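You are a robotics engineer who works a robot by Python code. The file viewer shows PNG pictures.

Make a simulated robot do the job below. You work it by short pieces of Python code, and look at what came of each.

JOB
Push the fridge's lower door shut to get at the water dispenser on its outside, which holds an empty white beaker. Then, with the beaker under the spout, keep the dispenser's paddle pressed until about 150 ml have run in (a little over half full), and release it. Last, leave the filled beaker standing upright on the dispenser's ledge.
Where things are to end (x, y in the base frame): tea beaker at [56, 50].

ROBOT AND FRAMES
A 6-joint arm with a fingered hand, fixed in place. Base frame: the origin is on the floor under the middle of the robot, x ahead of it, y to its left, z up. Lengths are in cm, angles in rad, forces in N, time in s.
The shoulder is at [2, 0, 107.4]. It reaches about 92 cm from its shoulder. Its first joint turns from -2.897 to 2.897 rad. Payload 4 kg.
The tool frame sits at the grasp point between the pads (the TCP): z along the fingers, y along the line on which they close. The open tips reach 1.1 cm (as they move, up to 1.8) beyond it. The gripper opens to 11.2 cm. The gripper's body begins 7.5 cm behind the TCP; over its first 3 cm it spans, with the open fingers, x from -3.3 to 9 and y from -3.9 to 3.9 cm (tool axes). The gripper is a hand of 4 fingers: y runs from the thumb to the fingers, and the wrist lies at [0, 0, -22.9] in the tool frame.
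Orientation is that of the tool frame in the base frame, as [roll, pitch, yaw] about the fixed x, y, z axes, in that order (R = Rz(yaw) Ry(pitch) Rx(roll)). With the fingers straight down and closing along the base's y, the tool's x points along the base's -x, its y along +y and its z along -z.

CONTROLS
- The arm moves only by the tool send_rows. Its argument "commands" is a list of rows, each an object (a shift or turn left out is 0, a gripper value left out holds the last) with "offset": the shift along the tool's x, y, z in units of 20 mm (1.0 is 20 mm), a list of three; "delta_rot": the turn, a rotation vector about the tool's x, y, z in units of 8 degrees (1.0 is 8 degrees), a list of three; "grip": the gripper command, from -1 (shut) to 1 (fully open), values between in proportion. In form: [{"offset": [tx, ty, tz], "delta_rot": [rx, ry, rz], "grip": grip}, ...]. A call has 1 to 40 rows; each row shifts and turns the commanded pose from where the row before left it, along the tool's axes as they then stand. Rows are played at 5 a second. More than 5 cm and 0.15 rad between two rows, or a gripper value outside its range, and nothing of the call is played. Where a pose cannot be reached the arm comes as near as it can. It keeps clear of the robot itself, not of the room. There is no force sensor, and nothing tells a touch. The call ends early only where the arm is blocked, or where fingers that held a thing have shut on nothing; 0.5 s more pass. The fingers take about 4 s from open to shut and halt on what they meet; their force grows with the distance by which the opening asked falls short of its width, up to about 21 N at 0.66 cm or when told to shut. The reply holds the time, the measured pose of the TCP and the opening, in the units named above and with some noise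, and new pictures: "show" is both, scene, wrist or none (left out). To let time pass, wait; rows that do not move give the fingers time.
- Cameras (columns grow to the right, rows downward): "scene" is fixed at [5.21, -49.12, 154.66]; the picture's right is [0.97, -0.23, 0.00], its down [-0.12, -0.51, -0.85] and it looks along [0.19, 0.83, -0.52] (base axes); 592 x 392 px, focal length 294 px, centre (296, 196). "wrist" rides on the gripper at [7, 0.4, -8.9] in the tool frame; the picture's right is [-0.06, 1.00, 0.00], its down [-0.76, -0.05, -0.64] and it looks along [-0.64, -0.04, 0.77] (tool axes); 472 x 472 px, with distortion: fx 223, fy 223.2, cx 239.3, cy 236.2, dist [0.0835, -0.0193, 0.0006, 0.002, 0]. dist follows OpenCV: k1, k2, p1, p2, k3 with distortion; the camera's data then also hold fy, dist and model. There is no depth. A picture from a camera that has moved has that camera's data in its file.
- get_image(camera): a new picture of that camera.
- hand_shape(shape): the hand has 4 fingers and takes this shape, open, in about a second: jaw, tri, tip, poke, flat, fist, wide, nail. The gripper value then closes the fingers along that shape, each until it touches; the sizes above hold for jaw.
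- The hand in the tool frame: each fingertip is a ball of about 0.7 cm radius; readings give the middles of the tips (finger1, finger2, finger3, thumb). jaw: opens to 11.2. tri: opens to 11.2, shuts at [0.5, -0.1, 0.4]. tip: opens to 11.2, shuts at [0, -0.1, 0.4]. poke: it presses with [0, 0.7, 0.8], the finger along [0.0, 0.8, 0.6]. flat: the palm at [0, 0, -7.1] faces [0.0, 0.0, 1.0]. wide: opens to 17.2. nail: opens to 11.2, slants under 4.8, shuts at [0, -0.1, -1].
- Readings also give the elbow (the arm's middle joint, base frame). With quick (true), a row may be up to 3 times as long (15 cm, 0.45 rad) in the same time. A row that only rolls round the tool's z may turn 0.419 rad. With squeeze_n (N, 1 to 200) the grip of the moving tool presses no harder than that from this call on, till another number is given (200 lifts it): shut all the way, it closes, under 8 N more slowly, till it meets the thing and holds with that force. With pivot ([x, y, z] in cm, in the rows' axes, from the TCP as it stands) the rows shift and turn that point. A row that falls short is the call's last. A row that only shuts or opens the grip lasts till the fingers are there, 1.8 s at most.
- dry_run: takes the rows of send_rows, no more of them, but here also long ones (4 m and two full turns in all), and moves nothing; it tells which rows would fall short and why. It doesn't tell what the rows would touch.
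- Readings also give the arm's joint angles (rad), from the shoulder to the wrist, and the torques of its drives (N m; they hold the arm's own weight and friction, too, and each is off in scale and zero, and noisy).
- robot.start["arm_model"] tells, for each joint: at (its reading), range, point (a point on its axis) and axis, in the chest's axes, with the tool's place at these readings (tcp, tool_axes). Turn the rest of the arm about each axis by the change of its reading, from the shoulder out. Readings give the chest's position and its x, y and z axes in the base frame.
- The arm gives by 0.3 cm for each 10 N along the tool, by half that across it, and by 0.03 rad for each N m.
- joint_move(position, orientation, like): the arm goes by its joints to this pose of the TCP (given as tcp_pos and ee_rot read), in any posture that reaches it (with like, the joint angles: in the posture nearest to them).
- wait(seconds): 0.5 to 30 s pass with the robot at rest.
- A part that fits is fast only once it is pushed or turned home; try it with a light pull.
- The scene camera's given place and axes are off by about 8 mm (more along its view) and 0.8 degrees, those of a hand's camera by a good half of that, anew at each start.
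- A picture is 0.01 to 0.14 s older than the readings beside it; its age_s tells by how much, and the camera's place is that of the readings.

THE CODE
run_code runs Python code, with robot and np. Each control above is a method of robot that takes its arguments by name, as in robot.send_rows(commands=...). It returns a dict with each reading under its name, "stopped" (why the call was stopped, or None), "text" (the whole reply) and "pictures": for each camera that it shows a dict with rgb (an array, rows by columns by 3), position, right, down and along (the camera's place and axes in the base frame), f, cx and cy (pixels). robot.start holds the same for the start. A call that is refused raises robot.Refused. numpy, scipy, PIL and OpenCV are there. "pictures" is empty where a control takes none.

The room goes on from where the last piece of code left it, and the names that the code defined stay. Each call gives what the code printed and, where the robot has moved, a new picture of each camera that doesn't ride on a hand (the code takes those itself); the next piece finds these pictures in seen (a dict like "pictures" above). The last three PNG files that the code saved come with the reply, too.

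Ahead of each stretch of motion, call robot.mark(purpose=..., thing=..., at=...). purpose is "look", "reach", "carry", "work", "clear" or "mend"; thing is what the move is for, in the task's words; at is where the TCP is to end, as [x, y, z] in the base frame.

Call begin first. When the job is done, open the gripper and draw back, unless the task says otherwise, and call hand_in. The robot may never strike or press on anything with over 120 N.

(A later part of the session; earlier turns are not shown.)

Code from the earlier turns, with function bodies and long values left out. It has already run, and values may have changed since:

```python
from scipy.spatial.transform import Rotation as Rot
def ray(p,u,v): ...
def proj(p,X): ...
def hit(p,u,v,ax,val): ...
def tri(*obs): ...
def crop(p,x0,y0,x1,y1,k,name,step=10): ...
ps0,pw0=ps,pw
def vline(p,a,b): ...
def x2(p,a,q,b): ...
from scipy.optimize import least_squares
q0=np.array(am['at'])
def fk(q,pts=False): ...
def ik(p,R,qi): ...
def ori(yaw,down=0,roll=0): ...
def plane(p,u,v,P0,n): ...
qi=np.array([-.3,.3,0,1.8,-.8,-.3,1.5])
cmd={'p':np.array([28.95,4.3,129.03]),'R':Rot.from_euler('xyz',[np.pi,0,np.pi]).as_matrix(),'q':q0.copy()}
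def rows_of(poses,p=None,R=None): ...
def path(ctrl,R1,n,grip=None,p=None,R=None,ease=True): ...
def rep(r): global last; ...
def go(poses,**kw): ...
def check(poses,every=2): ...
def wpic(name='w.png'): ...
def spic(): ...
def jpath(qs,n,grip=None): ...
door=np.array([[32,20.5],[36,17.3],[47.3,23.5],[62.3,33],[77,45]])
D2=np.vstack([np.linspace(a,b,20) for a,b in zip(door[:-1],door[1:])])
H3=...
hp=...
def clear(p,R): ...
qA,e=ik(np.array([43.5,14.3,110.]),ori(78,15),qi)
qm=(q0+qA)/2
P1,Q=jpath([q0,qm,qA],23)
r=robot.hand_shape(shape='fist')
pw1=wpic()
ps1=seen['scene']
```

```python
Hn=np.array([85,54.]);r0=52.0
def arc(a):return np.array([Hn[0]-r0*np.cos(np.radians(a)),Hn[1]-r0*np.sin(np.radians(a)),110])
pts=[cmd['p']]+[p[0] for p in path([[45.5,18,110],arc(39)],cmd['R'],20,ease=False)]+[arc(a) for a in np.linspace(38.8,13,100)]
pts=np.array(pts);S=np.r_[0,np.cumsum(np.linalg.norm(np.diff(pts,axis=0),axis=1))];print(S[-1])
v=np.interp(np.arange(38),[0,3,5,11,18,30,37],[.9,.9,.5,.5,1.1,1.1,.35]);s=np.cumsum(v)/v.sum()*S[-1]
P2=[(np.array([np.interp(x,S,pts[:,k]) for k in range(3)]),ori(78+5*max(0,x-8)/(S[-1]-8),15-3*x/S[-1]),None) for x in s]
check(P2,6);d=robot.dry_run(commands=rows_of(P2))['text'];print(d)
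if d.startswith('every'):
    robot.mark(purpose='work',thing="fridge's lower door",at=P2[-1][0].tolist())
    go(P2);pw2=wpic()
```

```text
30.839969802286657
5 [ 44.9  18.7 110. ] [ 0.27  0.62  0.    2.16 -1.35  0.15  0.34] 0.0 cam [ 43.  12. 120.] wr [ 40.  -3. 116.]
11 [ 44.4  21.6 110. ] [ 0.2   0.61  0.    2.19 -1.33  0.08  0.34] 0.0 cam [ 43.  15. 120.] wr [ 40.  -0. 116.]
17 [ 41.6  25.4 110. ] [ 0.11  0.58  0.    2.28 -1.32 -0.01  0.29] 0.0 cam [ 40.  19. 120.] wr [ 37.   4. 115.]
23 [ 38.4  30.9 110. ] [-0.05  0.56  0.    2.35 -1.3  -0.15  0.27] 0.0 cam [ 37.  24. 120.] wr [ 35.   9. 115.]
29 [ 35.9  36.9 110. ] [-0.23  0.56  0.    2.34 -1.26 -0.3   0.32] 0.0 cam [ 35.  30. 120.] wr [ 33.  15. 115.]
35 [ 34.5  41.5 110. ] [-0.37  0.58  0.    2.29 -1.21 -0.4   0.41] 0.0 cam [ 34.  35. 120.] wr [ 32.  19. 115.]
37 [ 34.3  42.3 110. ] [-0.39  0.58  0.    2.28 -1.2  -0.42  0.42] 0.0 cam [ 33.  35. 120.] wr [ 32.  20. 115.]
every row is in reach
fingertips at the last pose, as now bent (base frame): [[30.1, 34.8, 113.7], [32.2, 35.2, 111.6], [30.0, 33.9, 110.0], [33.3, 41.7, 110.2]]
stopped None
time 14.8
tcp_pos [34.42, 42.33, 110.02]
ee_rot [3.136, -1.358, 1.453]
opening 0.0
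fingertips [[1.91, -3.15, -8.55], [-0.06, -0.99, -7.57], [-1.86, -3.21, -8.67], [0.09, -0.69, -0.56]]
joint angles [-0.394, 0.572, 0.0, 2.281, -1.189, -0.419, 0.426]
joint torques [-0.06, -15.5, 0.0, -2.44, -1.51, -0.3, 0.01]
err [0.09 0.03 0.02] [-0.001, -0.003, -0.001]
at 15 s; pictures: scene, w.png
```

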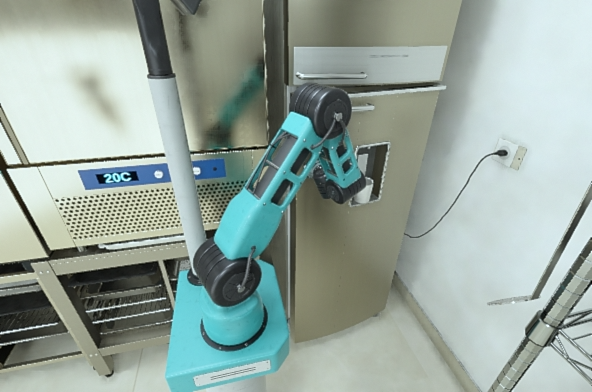

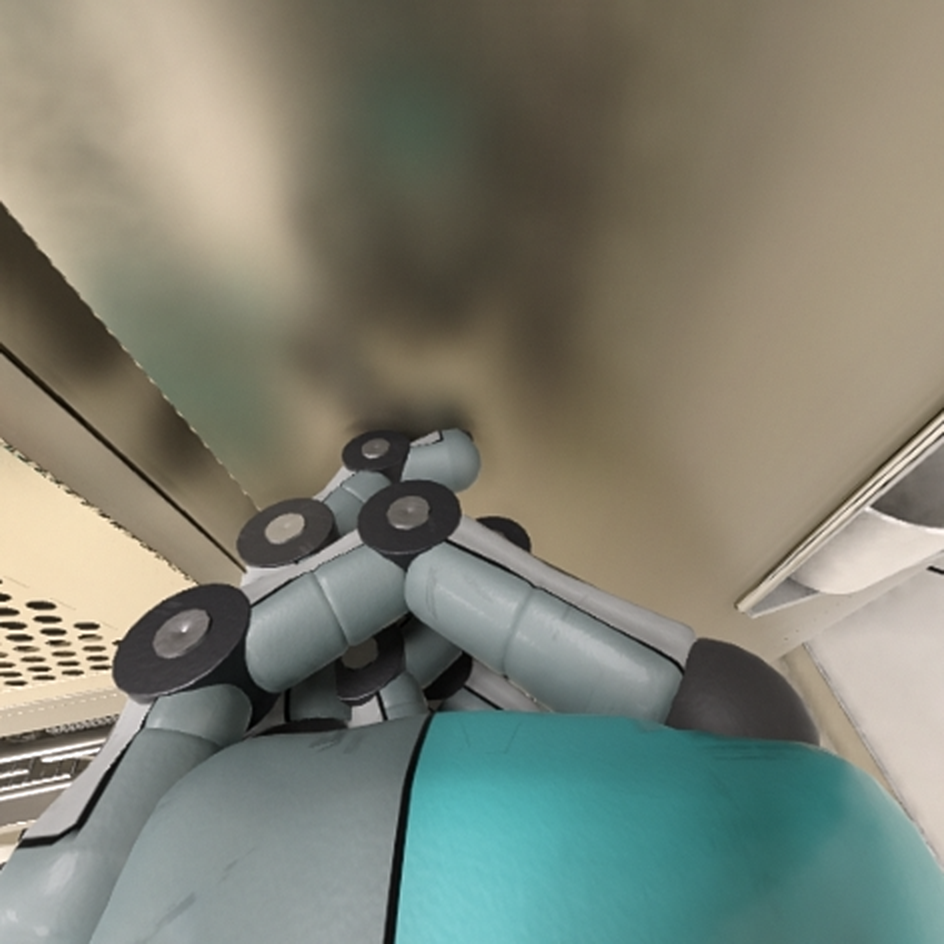

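```python
ps2=seen['scene']
crop(ps2,275,280,400,360,9,'a.png');crop(ps2,335,130,405,215,12,'b.png');crop(ps2,280,35,460,125,7,'c.png')
```

```text
at 15 s; pictures: a.png, b.png, c.png
```

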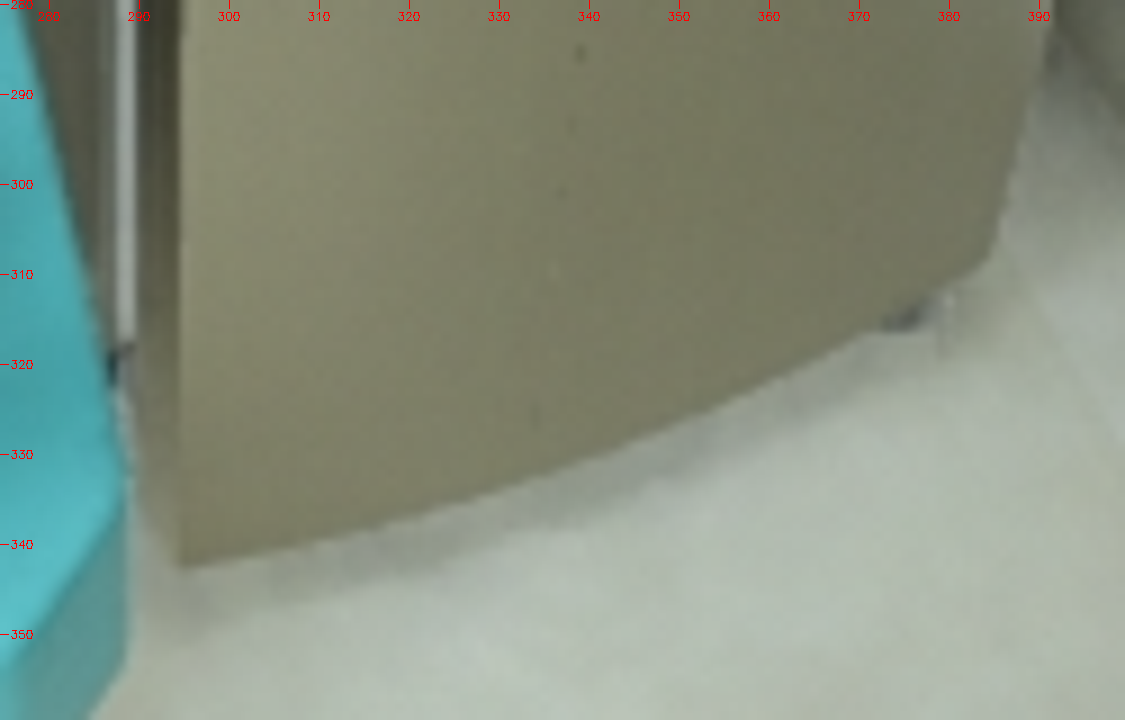

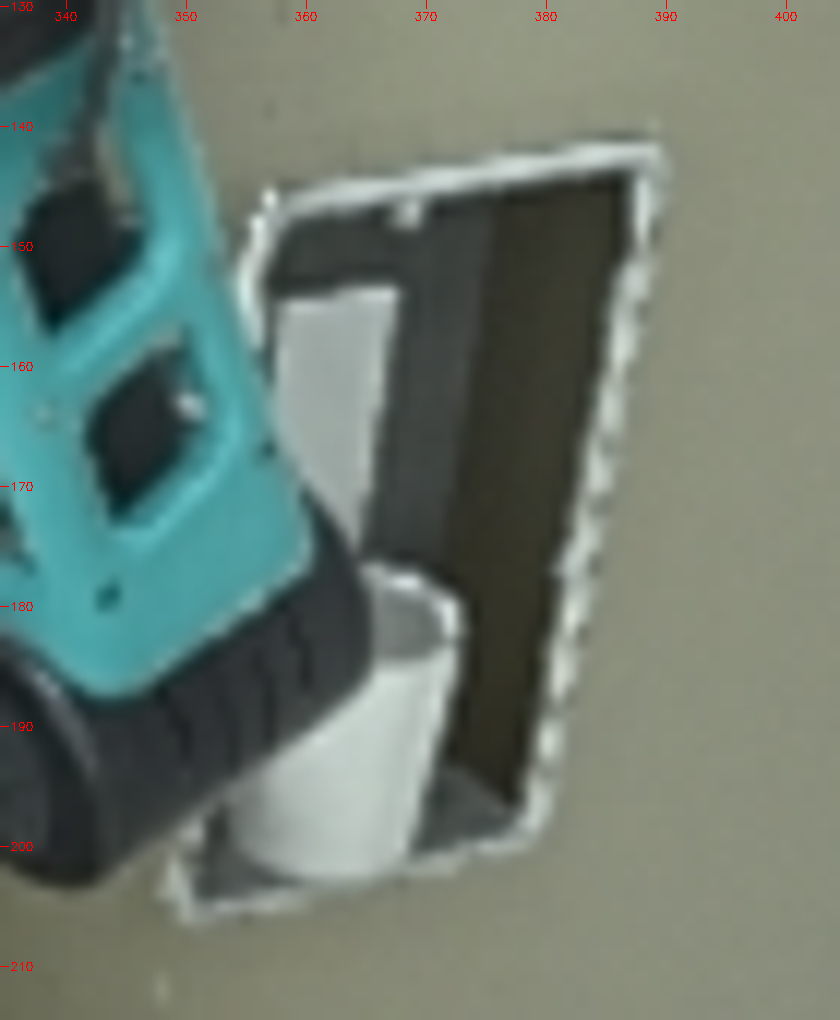

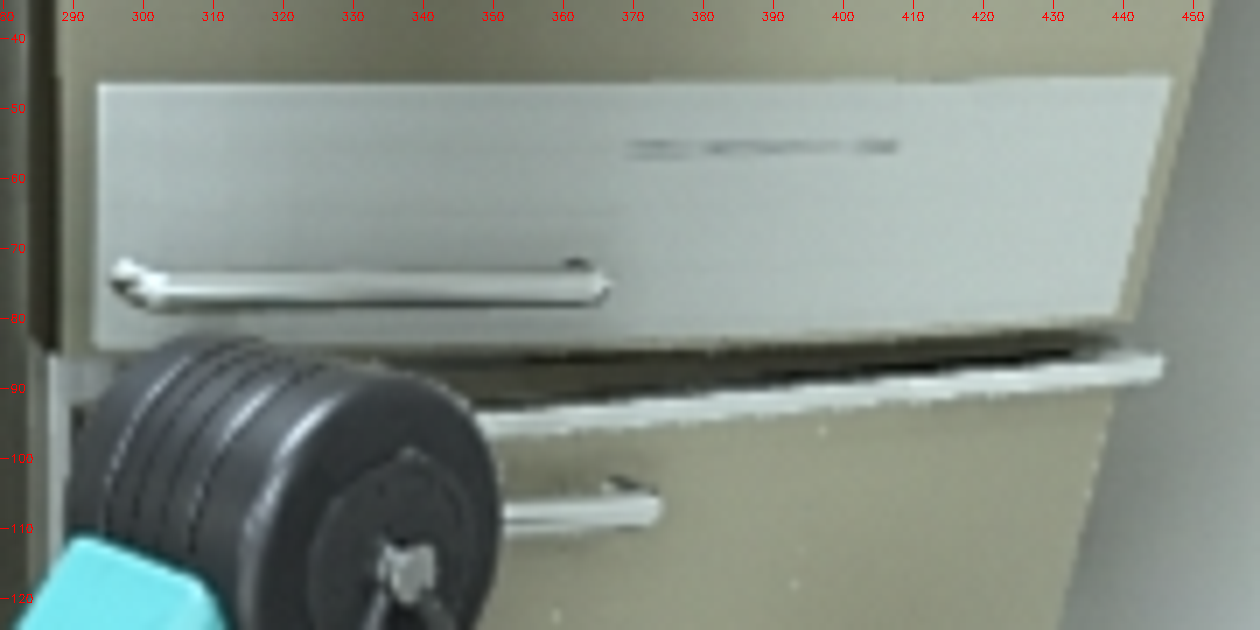

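```python
for z in (5,6,7):
    a=hit(ps2,294.5,342.6,2,z);b=hit(ps2,384.5,308.5,2,z);print(z,a,b,np.degrees(np.arctan2(*(b-a)[[1,0]])),'body',hit(ps2,287.5,317.5,2,z),hit(ps0,311,314.5,2,z),'inner',hit(ps2,289.3,335,2,z))
print(hit(ps2,288,85,2,135),hit(ps2,441.5,80.5,2,135))
print('frame BL',tri((ps2,349.3,206),(pw2,369,304)))
```

```text
5 [25.81 42.82  5.  ] [83.41 51.67  5.  ] 8.743146464323281 body [25.28 58.85  5.  ] [39.19 57.69  5.  ] inner [24.   47.79  5.  ]
6 [25.67 42.2   6.  ] [82.89 51.    6.  ] 8.74314646432331 body [25.15 58.13  6.  ] [38.96 56.98  6.  ] inner [23.88 47.14  6.  ]
7 [25.53 41.59  7.  ] [82.37 50.33  7.  ] 8.743146464323296 body [25.01 57.41  7.  ] [38.74 56.26  7.  ] inner [23.75 46.49  7.  ]
[ 26.47  54.13 135.  ] [ 82.89  49.61 135.  ]
frame BL (array([49.94, 44.37, 88.6 ]), [0.46, 0.46])
at 15 s; pictures: none, as the robot has not moved
```

```python
P3=path([[33.7,45.3,110],[33.4,48.5,110]],ori(84,12),12)
robot.mark(purpose='work',thing="fridge's lower door",at=P3[-1][0].tolist())
go(P3);pw3=wpic();ps3=spic()
crop(ps3,275,280,400,360,9,'a.png');crop(ps3,280,35,460,125,7,'c.png')
```

```text
stopped None
time 17.7
tcp_pos [33.49, 48.51, 109.98]
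ee_rot [3.135, -1.358, 1.468]
opening 0.0
fingertips [[1.91, -3.15, -8.55], [-0.06, -0.99, -7.57], [-1.86, -3.21, -8.67], [-0.06, -0.8, -0.63]]
joint angles [-0.562, 0.595, 0.0, 2.147, -1.059, -0.497, 0.606]
joint torques [0.31, -17.21, 0.27, -2.8, -1.41, -0.45, -0.02]
err [ 0.09  0.01 -0.02] [-0.005, -0.003, -0.0]
at 18 s; pictures: scene, w.png, a.png, c.png
```

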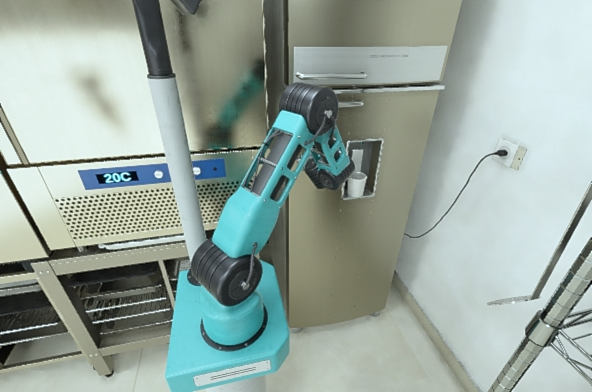

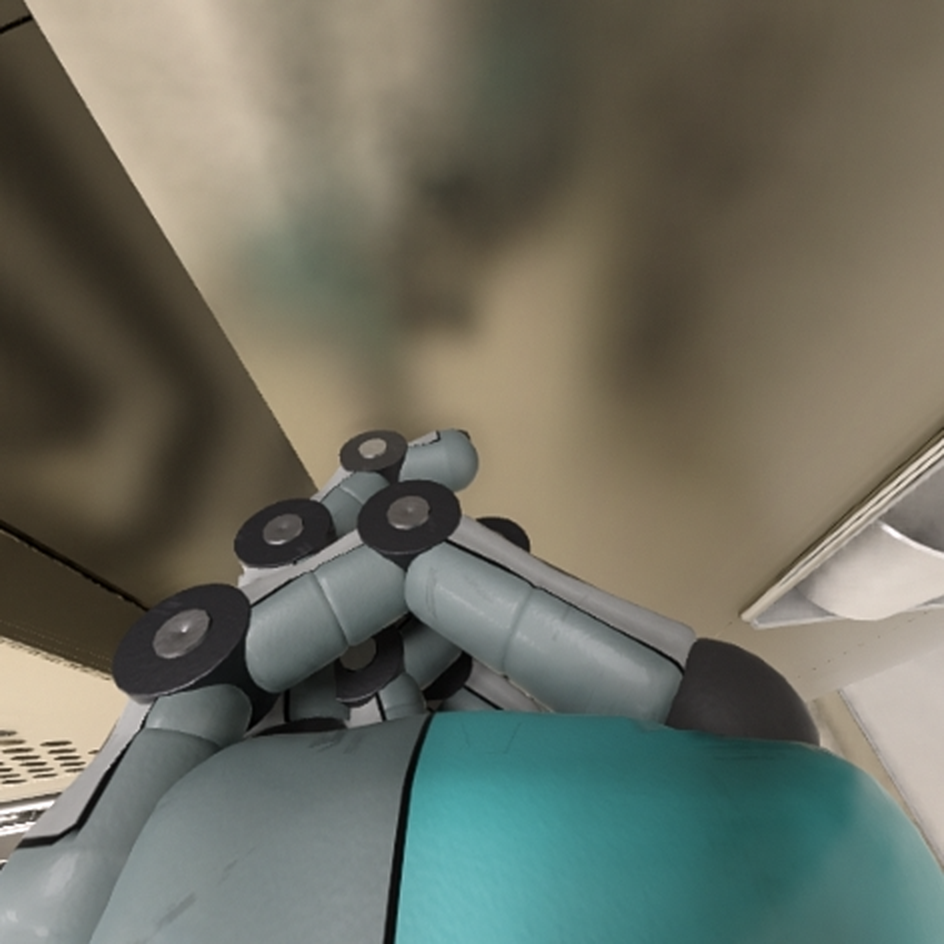

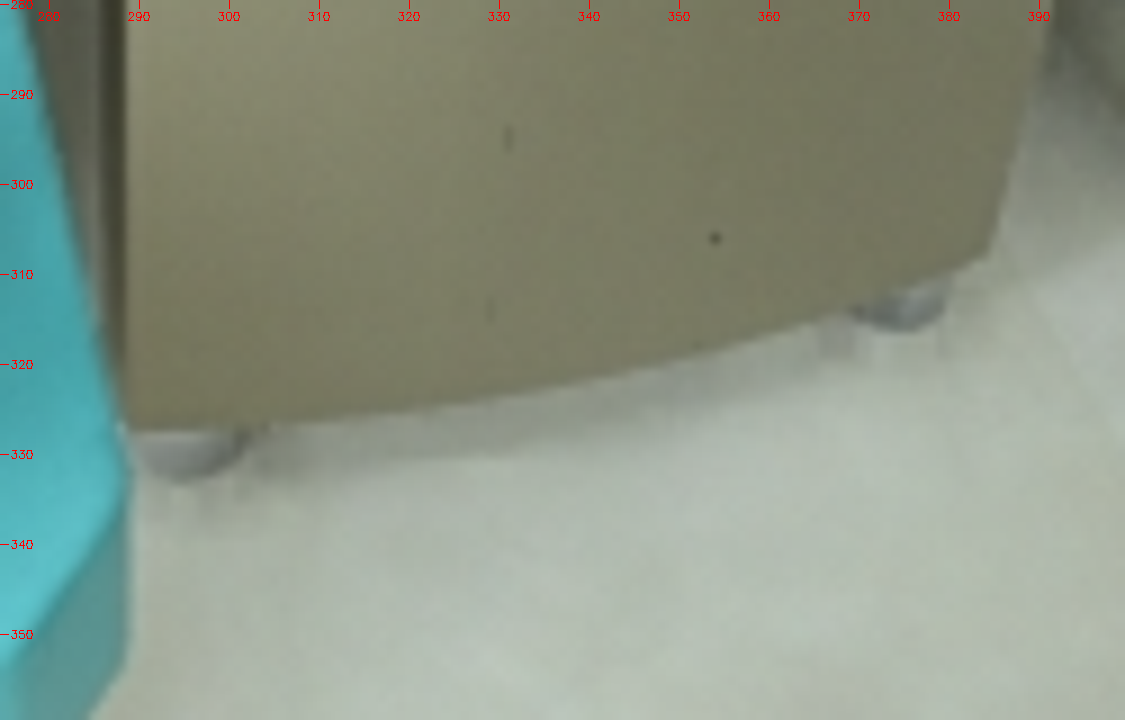

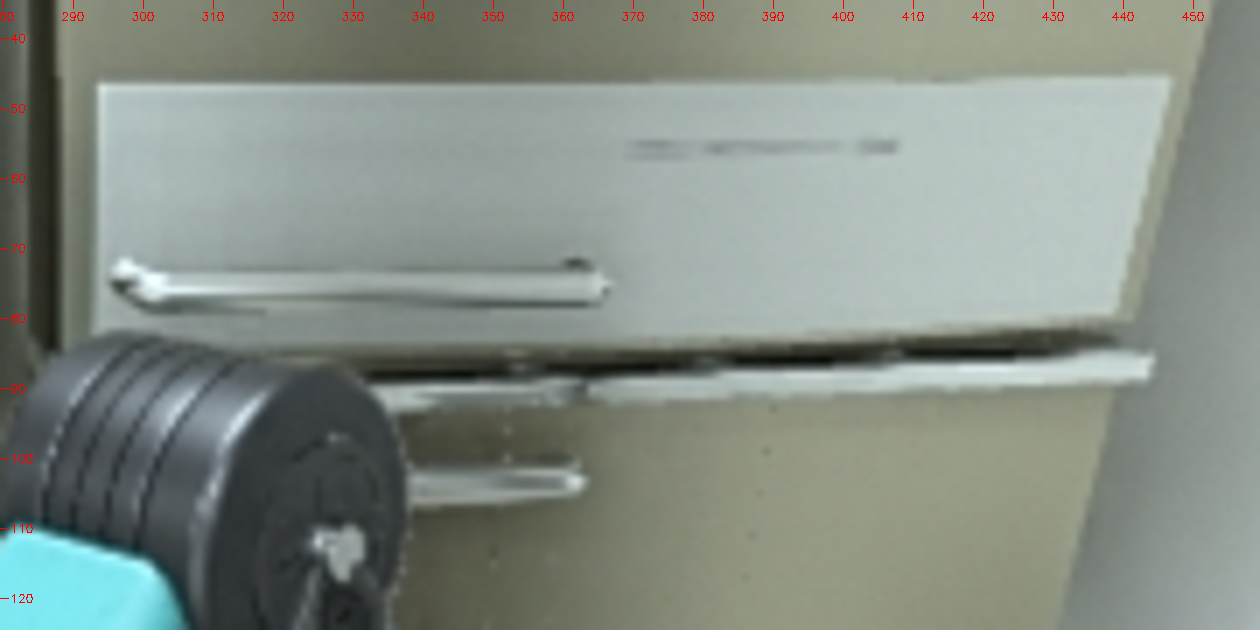

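```python
a=hit(ps3,288.5,327.5,2,6);b=hit(ps3,384.3,307.5,2,6);print(a,b,np.degrees(np.arctan2(*(b-a)[[1,0]])))
a=hit(ps3,295.5,333,2,0);b=hit(ps3,374.5,316.3,2,0);print('feet',a,b,np.degrees(np.arctan2(*(b-a)[[1,0]])))
print('frame BL',tri((ps3,342,199.5),(pw3,371.5,309)))
def avg(cam,n=6):
    L=[robot.get_image(camera=cam)['pictures'][cam] for _ in range(n)]
    p=dict(L[0]);p['rgb']=np.mean([l['rgb'] for l in L],0).round().astype(np.uint8)
    for k in('position','right','down','along'):p[k]=np.mean([l[k] for l in L],0)
    return p
ps3=avg('scene');crop(ps3,330,130,395,210,13,'a.png');crop(pw3,360,200,472,330,8,'b.png')
```

```text
[24.39 51.7   6.  ] [83.11 51.68  6.  ] -0.024233065808098846
feet [28.35 51.43  0.  ] [77.46 51.31  0.  ] -0.148039665534206
frame BL (array([49.  , 50.18, 88.38]), [0.48, 0.48])
at 18 s; pictures: a.png, b.png
```

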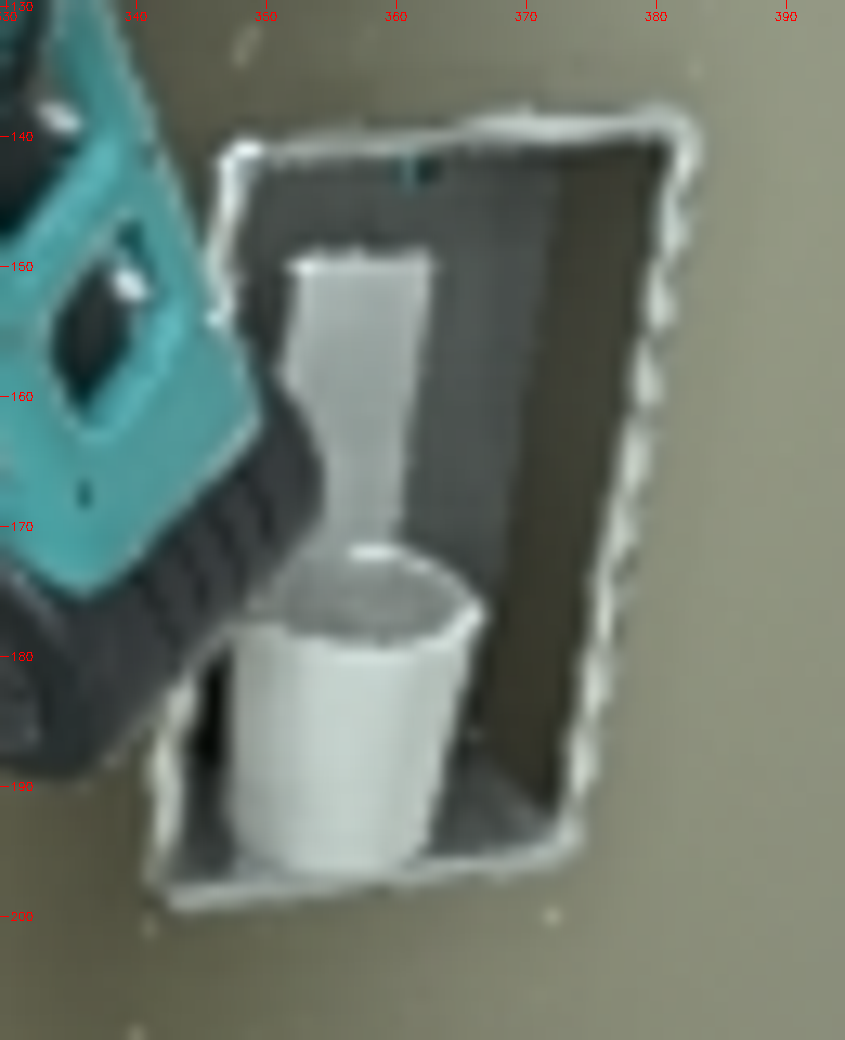

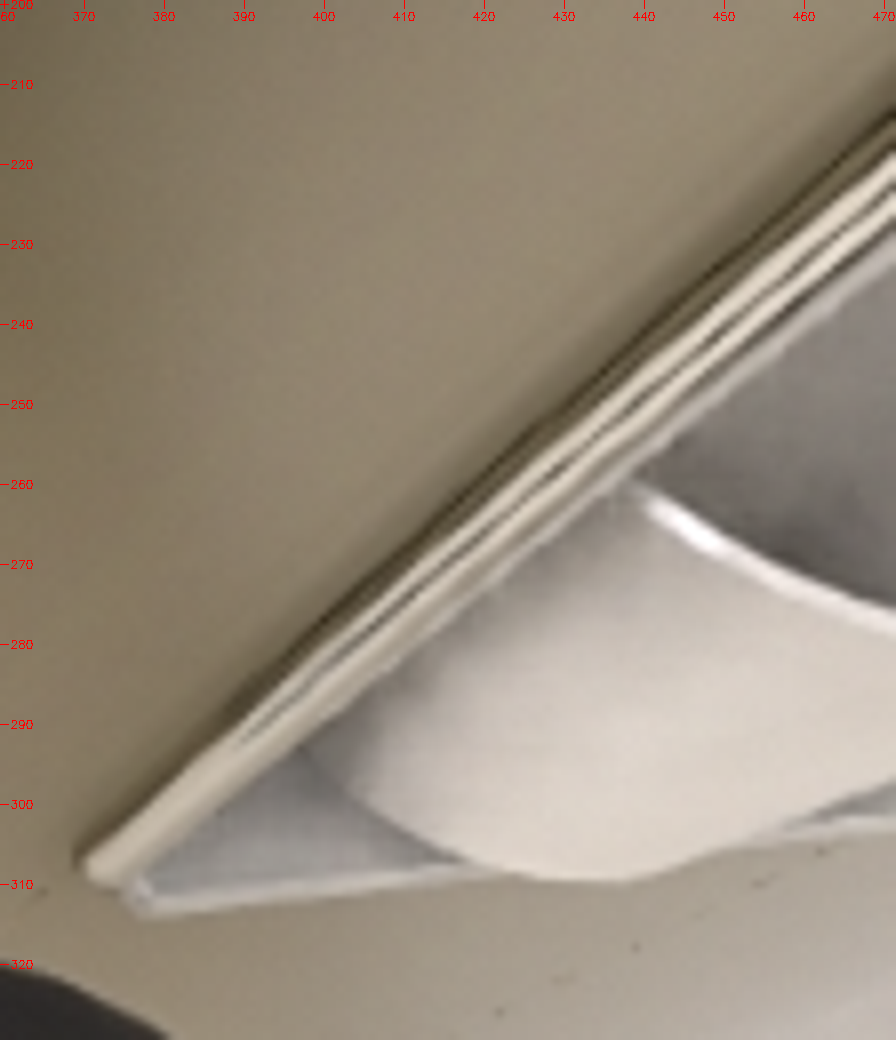

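```python
P4=path([[35,40,110],[50,38,106]],ori(80,3),12)
check(P4,3);d=robot.dry_run(commands=rows_of(P4))['text'];print(d)
if d.startswith('every'):
    robot.mark(purpose='reach',thing="water dispenser",at=P4[-1][0].tolist())
    go(P4);pw4=avg('wrist',4);crop(pw4,150,0,400,280,4,'a.png',20);ps4=avg('scene')
```

```text
2 [ 34.6  45.3 109.8] [-0.46  0.62  0.    2.21 -1.18 -0.48  0.46] 0.0 cam [ 34.  38. 119.] wr [ 32.  23. 114.]
5 [ 38.4  41.6 109. ] [-0.33  0.7   0.    2.19 -1.31 -0.41  0.34] 0.0 cam [ 37.  34. 118.] wr [ 35.  19. 112.]
8 [ 44.5  39.1 107.5] [-0.22  0.82  0.    2.02 -1.37 -0.34  0.35] 0.0 cam [ 43.  31. 116.] wr [ 41.  17. 109.]
11 [ 50.  38. 106.] [-0.17  0.93  0.    1.81 -1.38 -0.3   0.44] 0.0 cam [ 49.  30. 114.] wr [ 46.  16. 107.]
every row is in reach
fingertips at the last pose, as now bent (base frame): [[45.3, 30.3, 108.4], [47.7, 30.7, 106.5], [45.3, 29.9, 104.6], [49.1, 37.6, 106.1]]
stopped None
time 20.9
tcp_pos [50.0, 38.04, 106.06]
ee_rot [-3.131, -1.515, 1.386]
opening 0.0
fingertips [[1.91, -3.15, -8.55], [-0.06, -0.99, -7.57], [-1.86, -3.21, -8.67], [-0.06, -0.8, -0.63]]
joint angles [-0.175, 0.925, 0.0, 1.815, -1.377, -0.295, 0.442]
joint torques [-0.09, -21.35, 0.14, -2.59, -1.5, -0.4, -0.05]
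err [0.   0.04 0.06] [0.0, -0.003, 0.001]
at 21 s; pictures: scene, a.png
```

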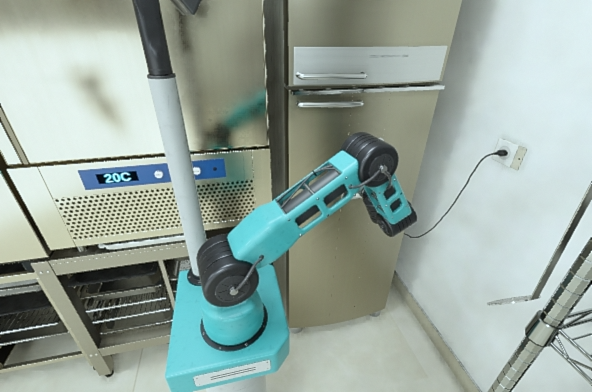

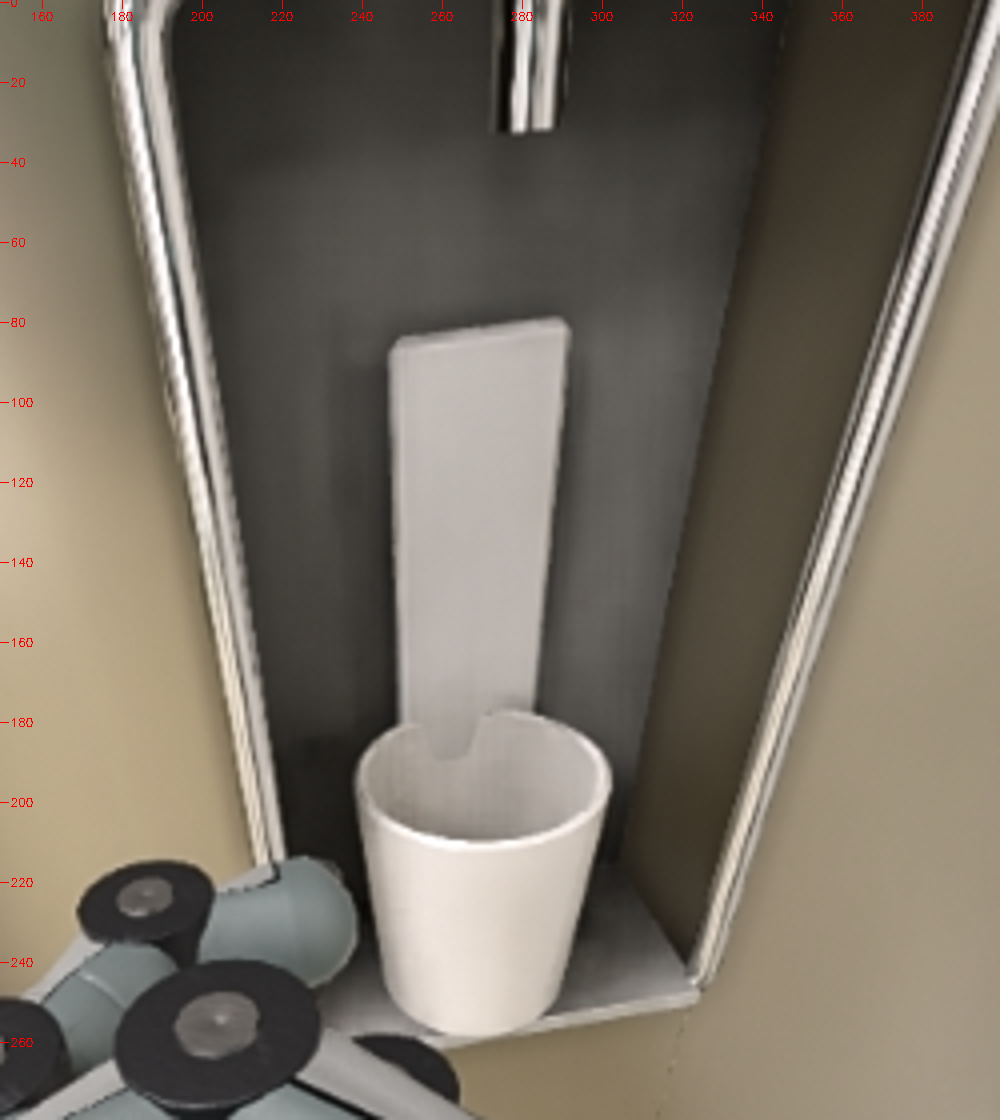

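```python
crop(pw4,225,160,335,270,10,'a.png');crop(pw4,235,0,355,110,9,'b.png')
print('spout',tri((ps3,362,143.5),(pw4,281,32)))
print('pad TL',tri((ps3,352,149.5),(pw4,247.5,85)),'TR',tri((ps3,363,149),(pw4,291.5,80)))
print('frame BR',tri((ps3,373.5,195.5),(pw4,325,248)))
print('back BR',tri((ps3,366,188.5),(pw4,304,216)))
print('rim',tri((ps3,357.5,175.5),(pw4,270,193.5)))
```

```text
spout (array([ 55.67,  51.64, 112.41]), [0.29, 0.29])
pad TL (array([ 53.86,  56.25, 108.47]), [0.49, 0.49]) TR (array([ 57.63,  54.01, 109.01]), [0.35, 0.35])
frame BR (array([64.47, 51.75, 87.12]), [0.36, 0.36])
back BR (array([67.44, 65.36, 82.65]), [0.11, 0.11])
rim (array([56.73, 55.06, 96.41]), [0.11, 0.11])
at 21 s; pictures: a.png, b.png
```

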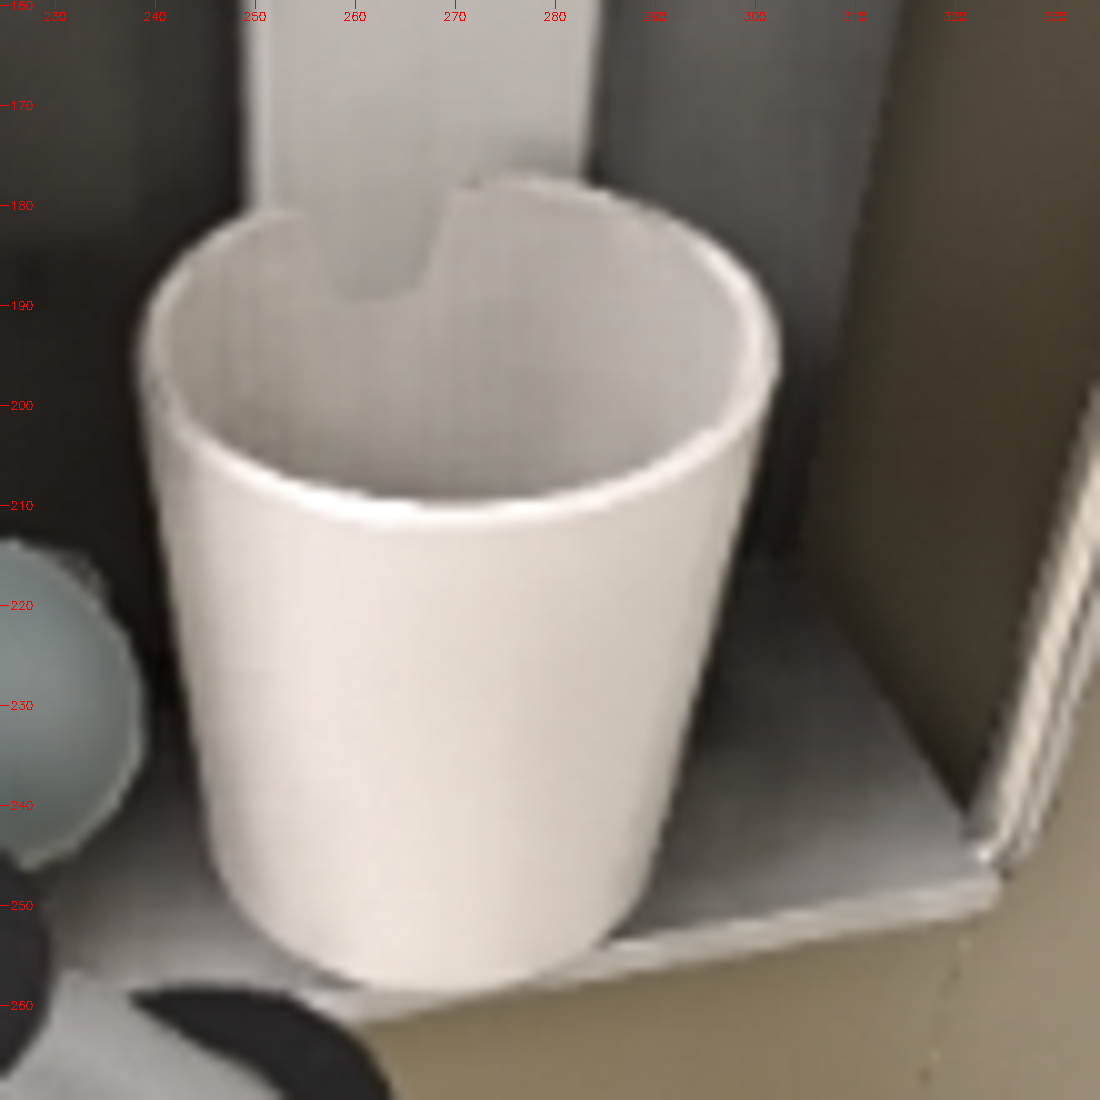

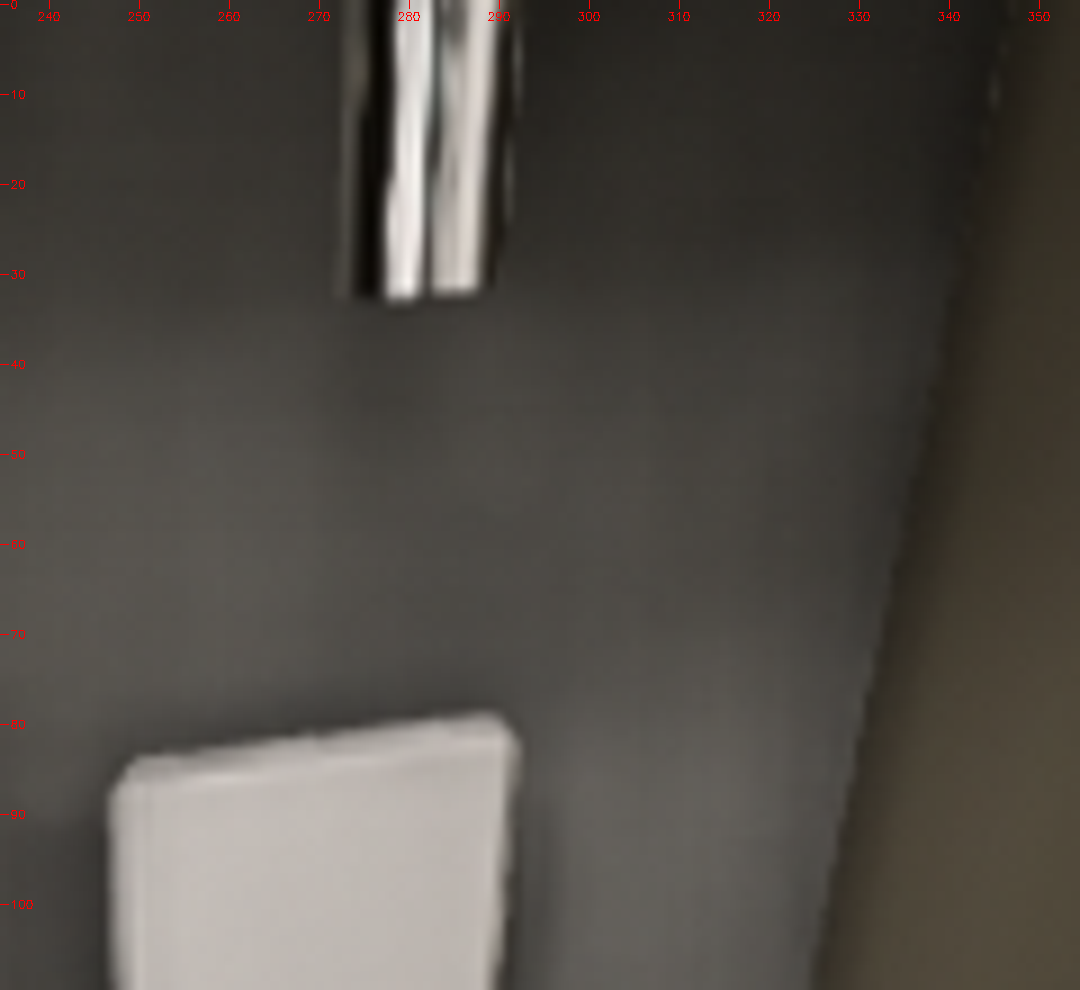

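```python
rim3=[(441,262.5),(448,267.3),(456,271.8),(464,275),(471,277.7)]
bot3=[(398,294),(405,301),(412,305.5),(420,308),(430,309.5),(438,309.3)]
led3=[(378,311),(410,308),(460,302.5),(470,301.3)]
rim4=[(239.5,194),(243,203),(250,207.5),(260,210.3),(270,210.7),(280,209.7),(290,205.8),(298,199.5),(300.7,192),(297,184.8),(290,180.3),(280,177.3),(250,181.7),(243,186.5)]
bot4=[(247,247),(251,253),(260,258),(268,258.6),(278,257),(286,252),(289.5,246)]
led4=[(256,258.3),(290,253),(322,247)]
def res(x):
    xc,yc,zr,rr,zb,rb,yl=x;o=[]
    for p,A,B,C in((pw3,rim3,bot3,led3),(pw4,rim4,bot4,led4)):
        o+=[np.linalg.norm(hit(p,*u,2,zr)[:2]-[xc,yc])-rr for u in A]
        o+=[np.linalg.norm(hit(p,*u,2,zb+.2)[:2]-[xc,yc])-rb for u in B]
        o+=[hit(p,*u,2,zb)[1]-yl for u in C]
    return o
f=least_squares(res,[56,52.5,97,3.8,88,3.2,50]);print(f.x,np.round(f.fun,2))
zb=f.x[4]
print('ledge L',hit(pw3,377,311,2,zb),'R',hit(pw4,322.5,247,2,zb),'back',hit(pw4,304,216,2,zb))
for y in (55,56,57): print(y,hit(pw4,247,86,1,y),hit(pw4,292,82,1,y),hit(pw4,249.3,178,1,y),hit(pw4,283.3,175,1,y),hit(pw4,262,189,1,y))
print('spout',hit(pw4,281,32,0,f.x[0]))
```

```text
[55.54 51.84 98.83  3.71 90.15  3.16 49.35] [ 0.14  0.15  0.16  0.11  0.12  0.06  0.16  0.18  0.05 -0.05 -0.06  0.02
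 -0.05 -0.07 -0.06 -0.19 -0.07 -0.04 -0.04 -0.09 -0.06 -0.14 -0.1   0.
  0.1   0.14  0.16 -0.17 -0.18 -0.11 -0.06 -0.   -0.09 -0.07 -0.04  0.02
  0.11 -0.02  0.06]
ledge L [49.08 49.38 90.15] R [62.79 49.39 90.15] back [63.02 56.6  90.15]
55 [ 53.92  55.   108.97] [ 58.4   55.   108.81] [53.84 55.   99.36] [58.34 55.   99.04] [55.52 55.   97.47]
56 [ 54.11  56.   108.78] [ 58.77  56.   108.62] [54.04 56.   98.81] [58.71 56.   98.47] [55.78 56.   96.84]
57 [ 54.31  57.   108.6 ] [ 59.14  57.   108.44] [54.23 57.   98.25] [59.08 57.   97.9 ] [56.04 57.   96.21]
spout [ 55.54  50.36 112.59]
at 21 s; pictures: none, as the robot has not moved
```

```python
robot.mark(purpose='reach',thing="dispenser's paddle",at=[55,53,102])
r=robot.hand_shape(shape='poke');rep(r);pw5=wpic()
```

```text
stopped None
time 22.5
tcp_pos [49.97, 38.05, 106.07]
ee_rot [-3.141, -1.514, 1.395]
opening 0.0
fingertips [[1.94, 0.67, -2.52], [0.04, 1.25, -2.52], [-1.93, 0.67, -2.51], [0.0, -0.29, -0.19]]
joint angles [-0.175, 0.923, 0.0, 1.817, -1.377, -0.297, 0.44]
joint torques [0.14, -20.82, 0.04, -2.84, -1.55, -0.35, -0.02]
err [-0.03  0.05  0.07] [-0.001, -0.004, 0.0]
at 23 s; pictures: scene, w.png
```

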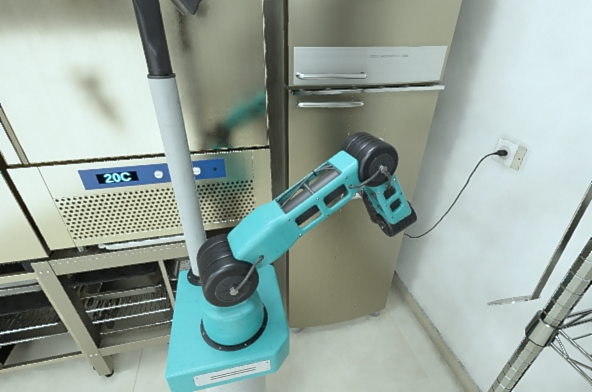

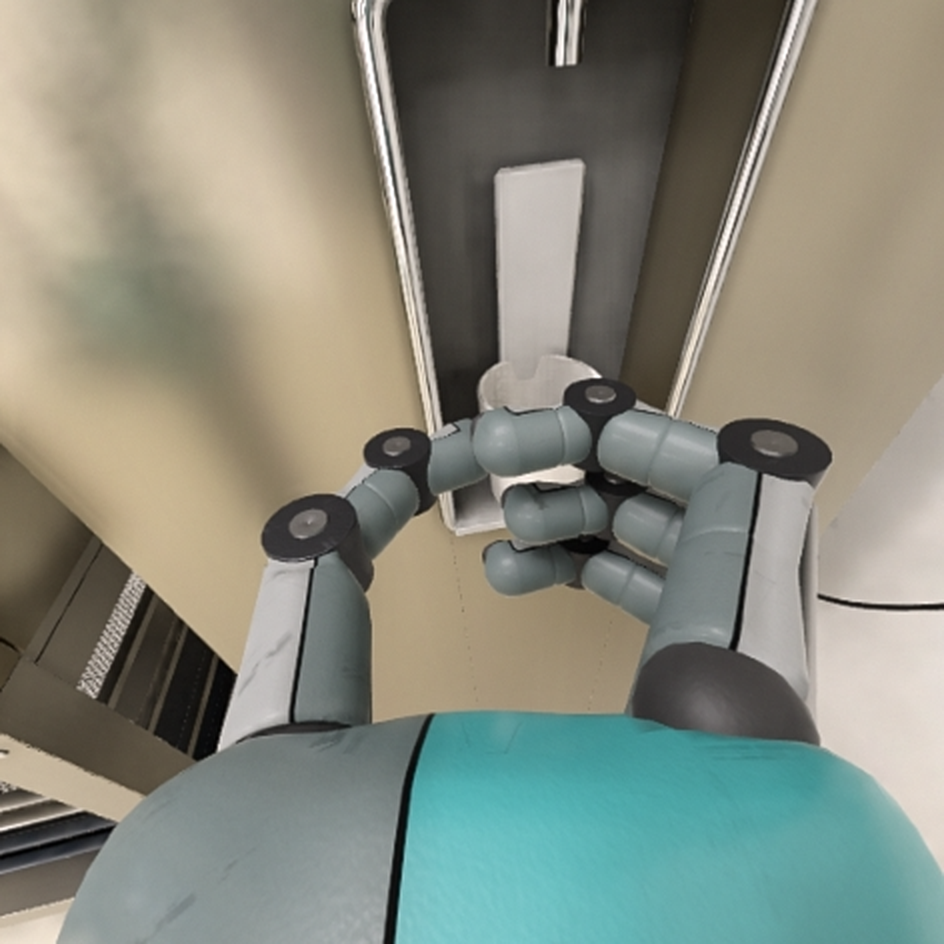

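```python
Rp=ori(79,6)
P5=path([[55,40,104],[56.0,46.0,103.0]],Rp,15,grip=-0.32)
check(P5,5);d=robot.dry_run(commands=rows_of(P5))['text'];print(d)
if d.startswith('every'):
    robot.mark(purpose='reach',thing="dispenser's paddle",at=P5[-1][0].tolist())
    r=robot.hand_shape(shape='jaw');print(r['opening'],r['fingertips'])
    go(P5);pw6=avg('wrist',4);crop(pw6,0,0,472,400,3,'a.png',20)
```

```text
4 [ 52.6  39.5 104.9] [-0.2   0.97  0.    1.67 -1.32 -0.3   0.54] 0.0 cam [ 51.  31. 113.] wr [ 49.  17. 106.]
9 [ 55.1  42.8 103.7] [-0.26  1.03  0.    1.51 -1.23 -0.31  0.67] 0.0 cam [ 54.  35. 112.] wr [ 51.  20. 106.]
14 [ 56.  46. 103.] [-0.32  1.06  0.    1.41 -1.16 -0.32  0.77] 0.0 cam [ 54.  38. 112.] wr [ 52.  24. 105.]
every row is in reach
fingertips at the last pose, as now bent (base frame): [[56.2, 43.6, 105.2], [56.7, 43.3, 103.3], [56.1, 43.2, 101.4], [55.6, 45.9, 103.1]]
11.12 [[1.9, 6.11, 0.49], [0.0, 6.34, 0.54], [-1.9, 6.14, 0.54], [-0.03, -6.08, 0.43]]
stopped None
time 26.9
tcp_pos [55.96, 46.13, 103.18]
ee_rot [-3.106, -1.473, 1.345]
opening 3.78
fingertips [[1.89, 2.5, 0.42], [-0.02, 2.49, 0.43], [-1.84, 2.45, 0.48], [0.05, -2.85, 0.33]]
joint angles [-0.316, 1.065, 0.0, 1.407, -1.161, -0.323, 0.768]
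joint torques [-0.1, -23.37, 0.19, -4.12, -1.2, -0.56, 0.0]
err [-0.04  0.13  0.18] [0.002, 0.007, 0.003]
at 27 s; pictures: scene, a.png
```

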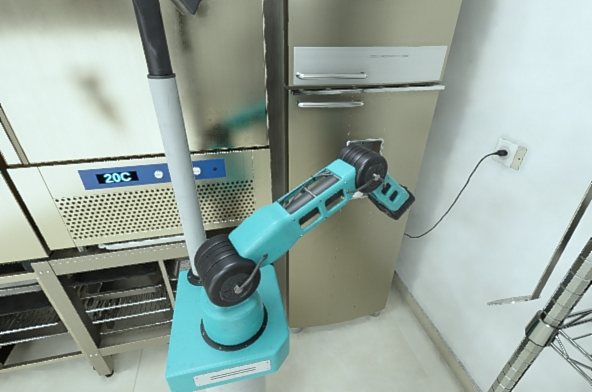

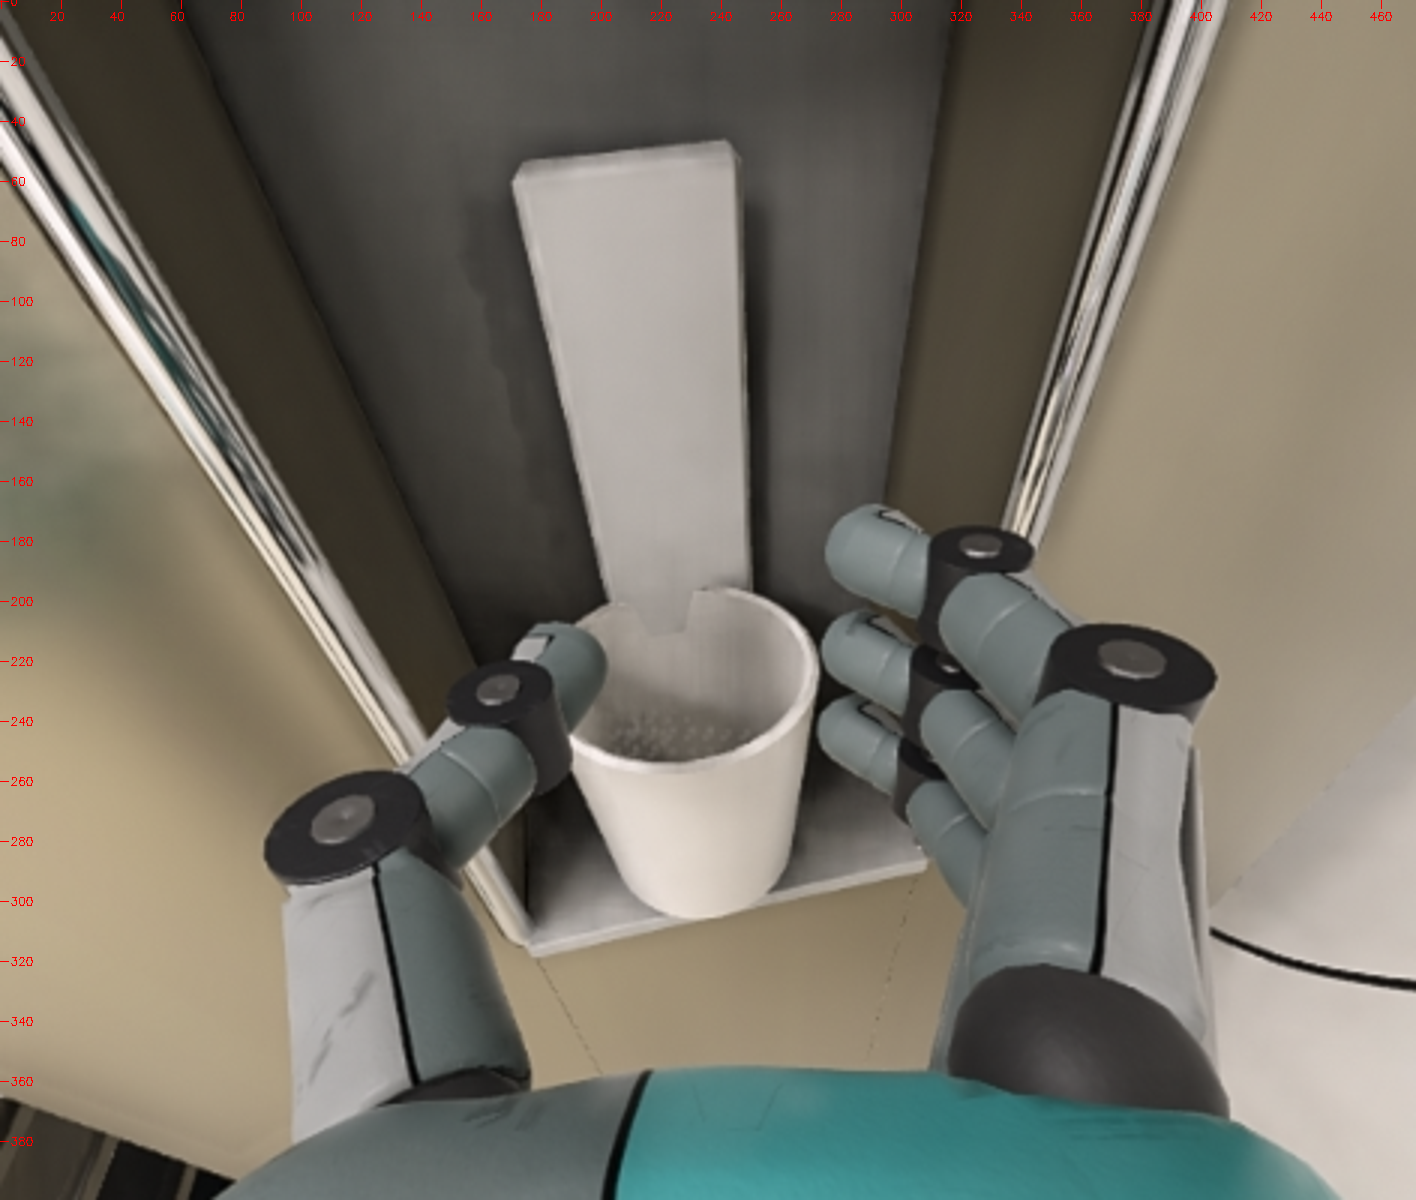

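```python
crop(pw6,165,180,320,325,7,'a.png');crop(pw6,160,35,265,85,10,'b.png')
print('pad TL',tri((pw4,247,86.5),(pw6,170.5,60)),'TR',tri((pw4,292,82),(pw6,246.7,53)))
print('pad TLb',tri((pw4,249.3,83.6),(pw6,174,53)),'TRb',tri((pw4,289.5,78.8),(pw6,242,46.3)))
print('notch',tri((pw4,262,189),(pw6,222.5,210.5)))
print('ledge L',tri((pw3,377,311),(pw6,177,315),(pw5,229,264.5)),'R',tri((pw4,324,247.5),(pw6,308,286.5)))
Rm=Rot.from_euler('xyz',last['ee_rot']).as_matrix();pm=np.array(last['tcp_pos'])
print('tips px',proj(pw6,pm+np.array(last['fingertips'])@Rm.T))
def intool(p,u,v,x):
    o,d=ray(p,u,v);o=Rm.T@(o-pm);d=Rm.T@d;return o+d*(x-o[0])/d[0]
for n_,u,v,x in(('f knuckle',377,220,2.85),('f kn edge',405,225,2.85),('f dist',326,181,2.7),('th kn',114,272,1),('th kn edge',88,283,1),('th dist',165,229,.85),('th dist in',184,228,.85)):print(n_,intool(pw6,u,v,x))
```

```text
pad TL (array([ 54.02,  55.6 , 108.76]), [0.06, 0.06]) TR (array([ 58.72,  55.9 , 108.61]), [0.03, 0.03])
pad TLb (array([ 54.3 ,  55.75, 108.98]), [0.02, 0.02]) TRb (array([ 58.43,  55.88, 108.92]), [0.01, 0.01])
notch (array([55.66, 55.38, 97.17]), [0.06, 0.06])
ledge L (array([49.38, 49.5 , 89.74]), [0.05, 0.07, 0.11]) R (array([62.95, 49.23, 90.16]), [0.02, 0.02])
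tips px [[291.46 187.15]
 [287.82 220.58]
 [284.5  245.84]
 [185.41 225.93]]
f knuckle [ 2.85  4.1  -3.64]
f kn edge [ 2.85  4.68 -3.93]
f dist [ 2.7   3.55 -0.77]
th kn [ 1.   -4.5  -3.51]
th kn edge [ 1.   -5.19 -3.95]
th dist [ 0.85 -3.38 -0.9 ]
th dist in [ 0.85 -2.51 -0.9 ]
at 27 s; pictures: a.png, b.png
```

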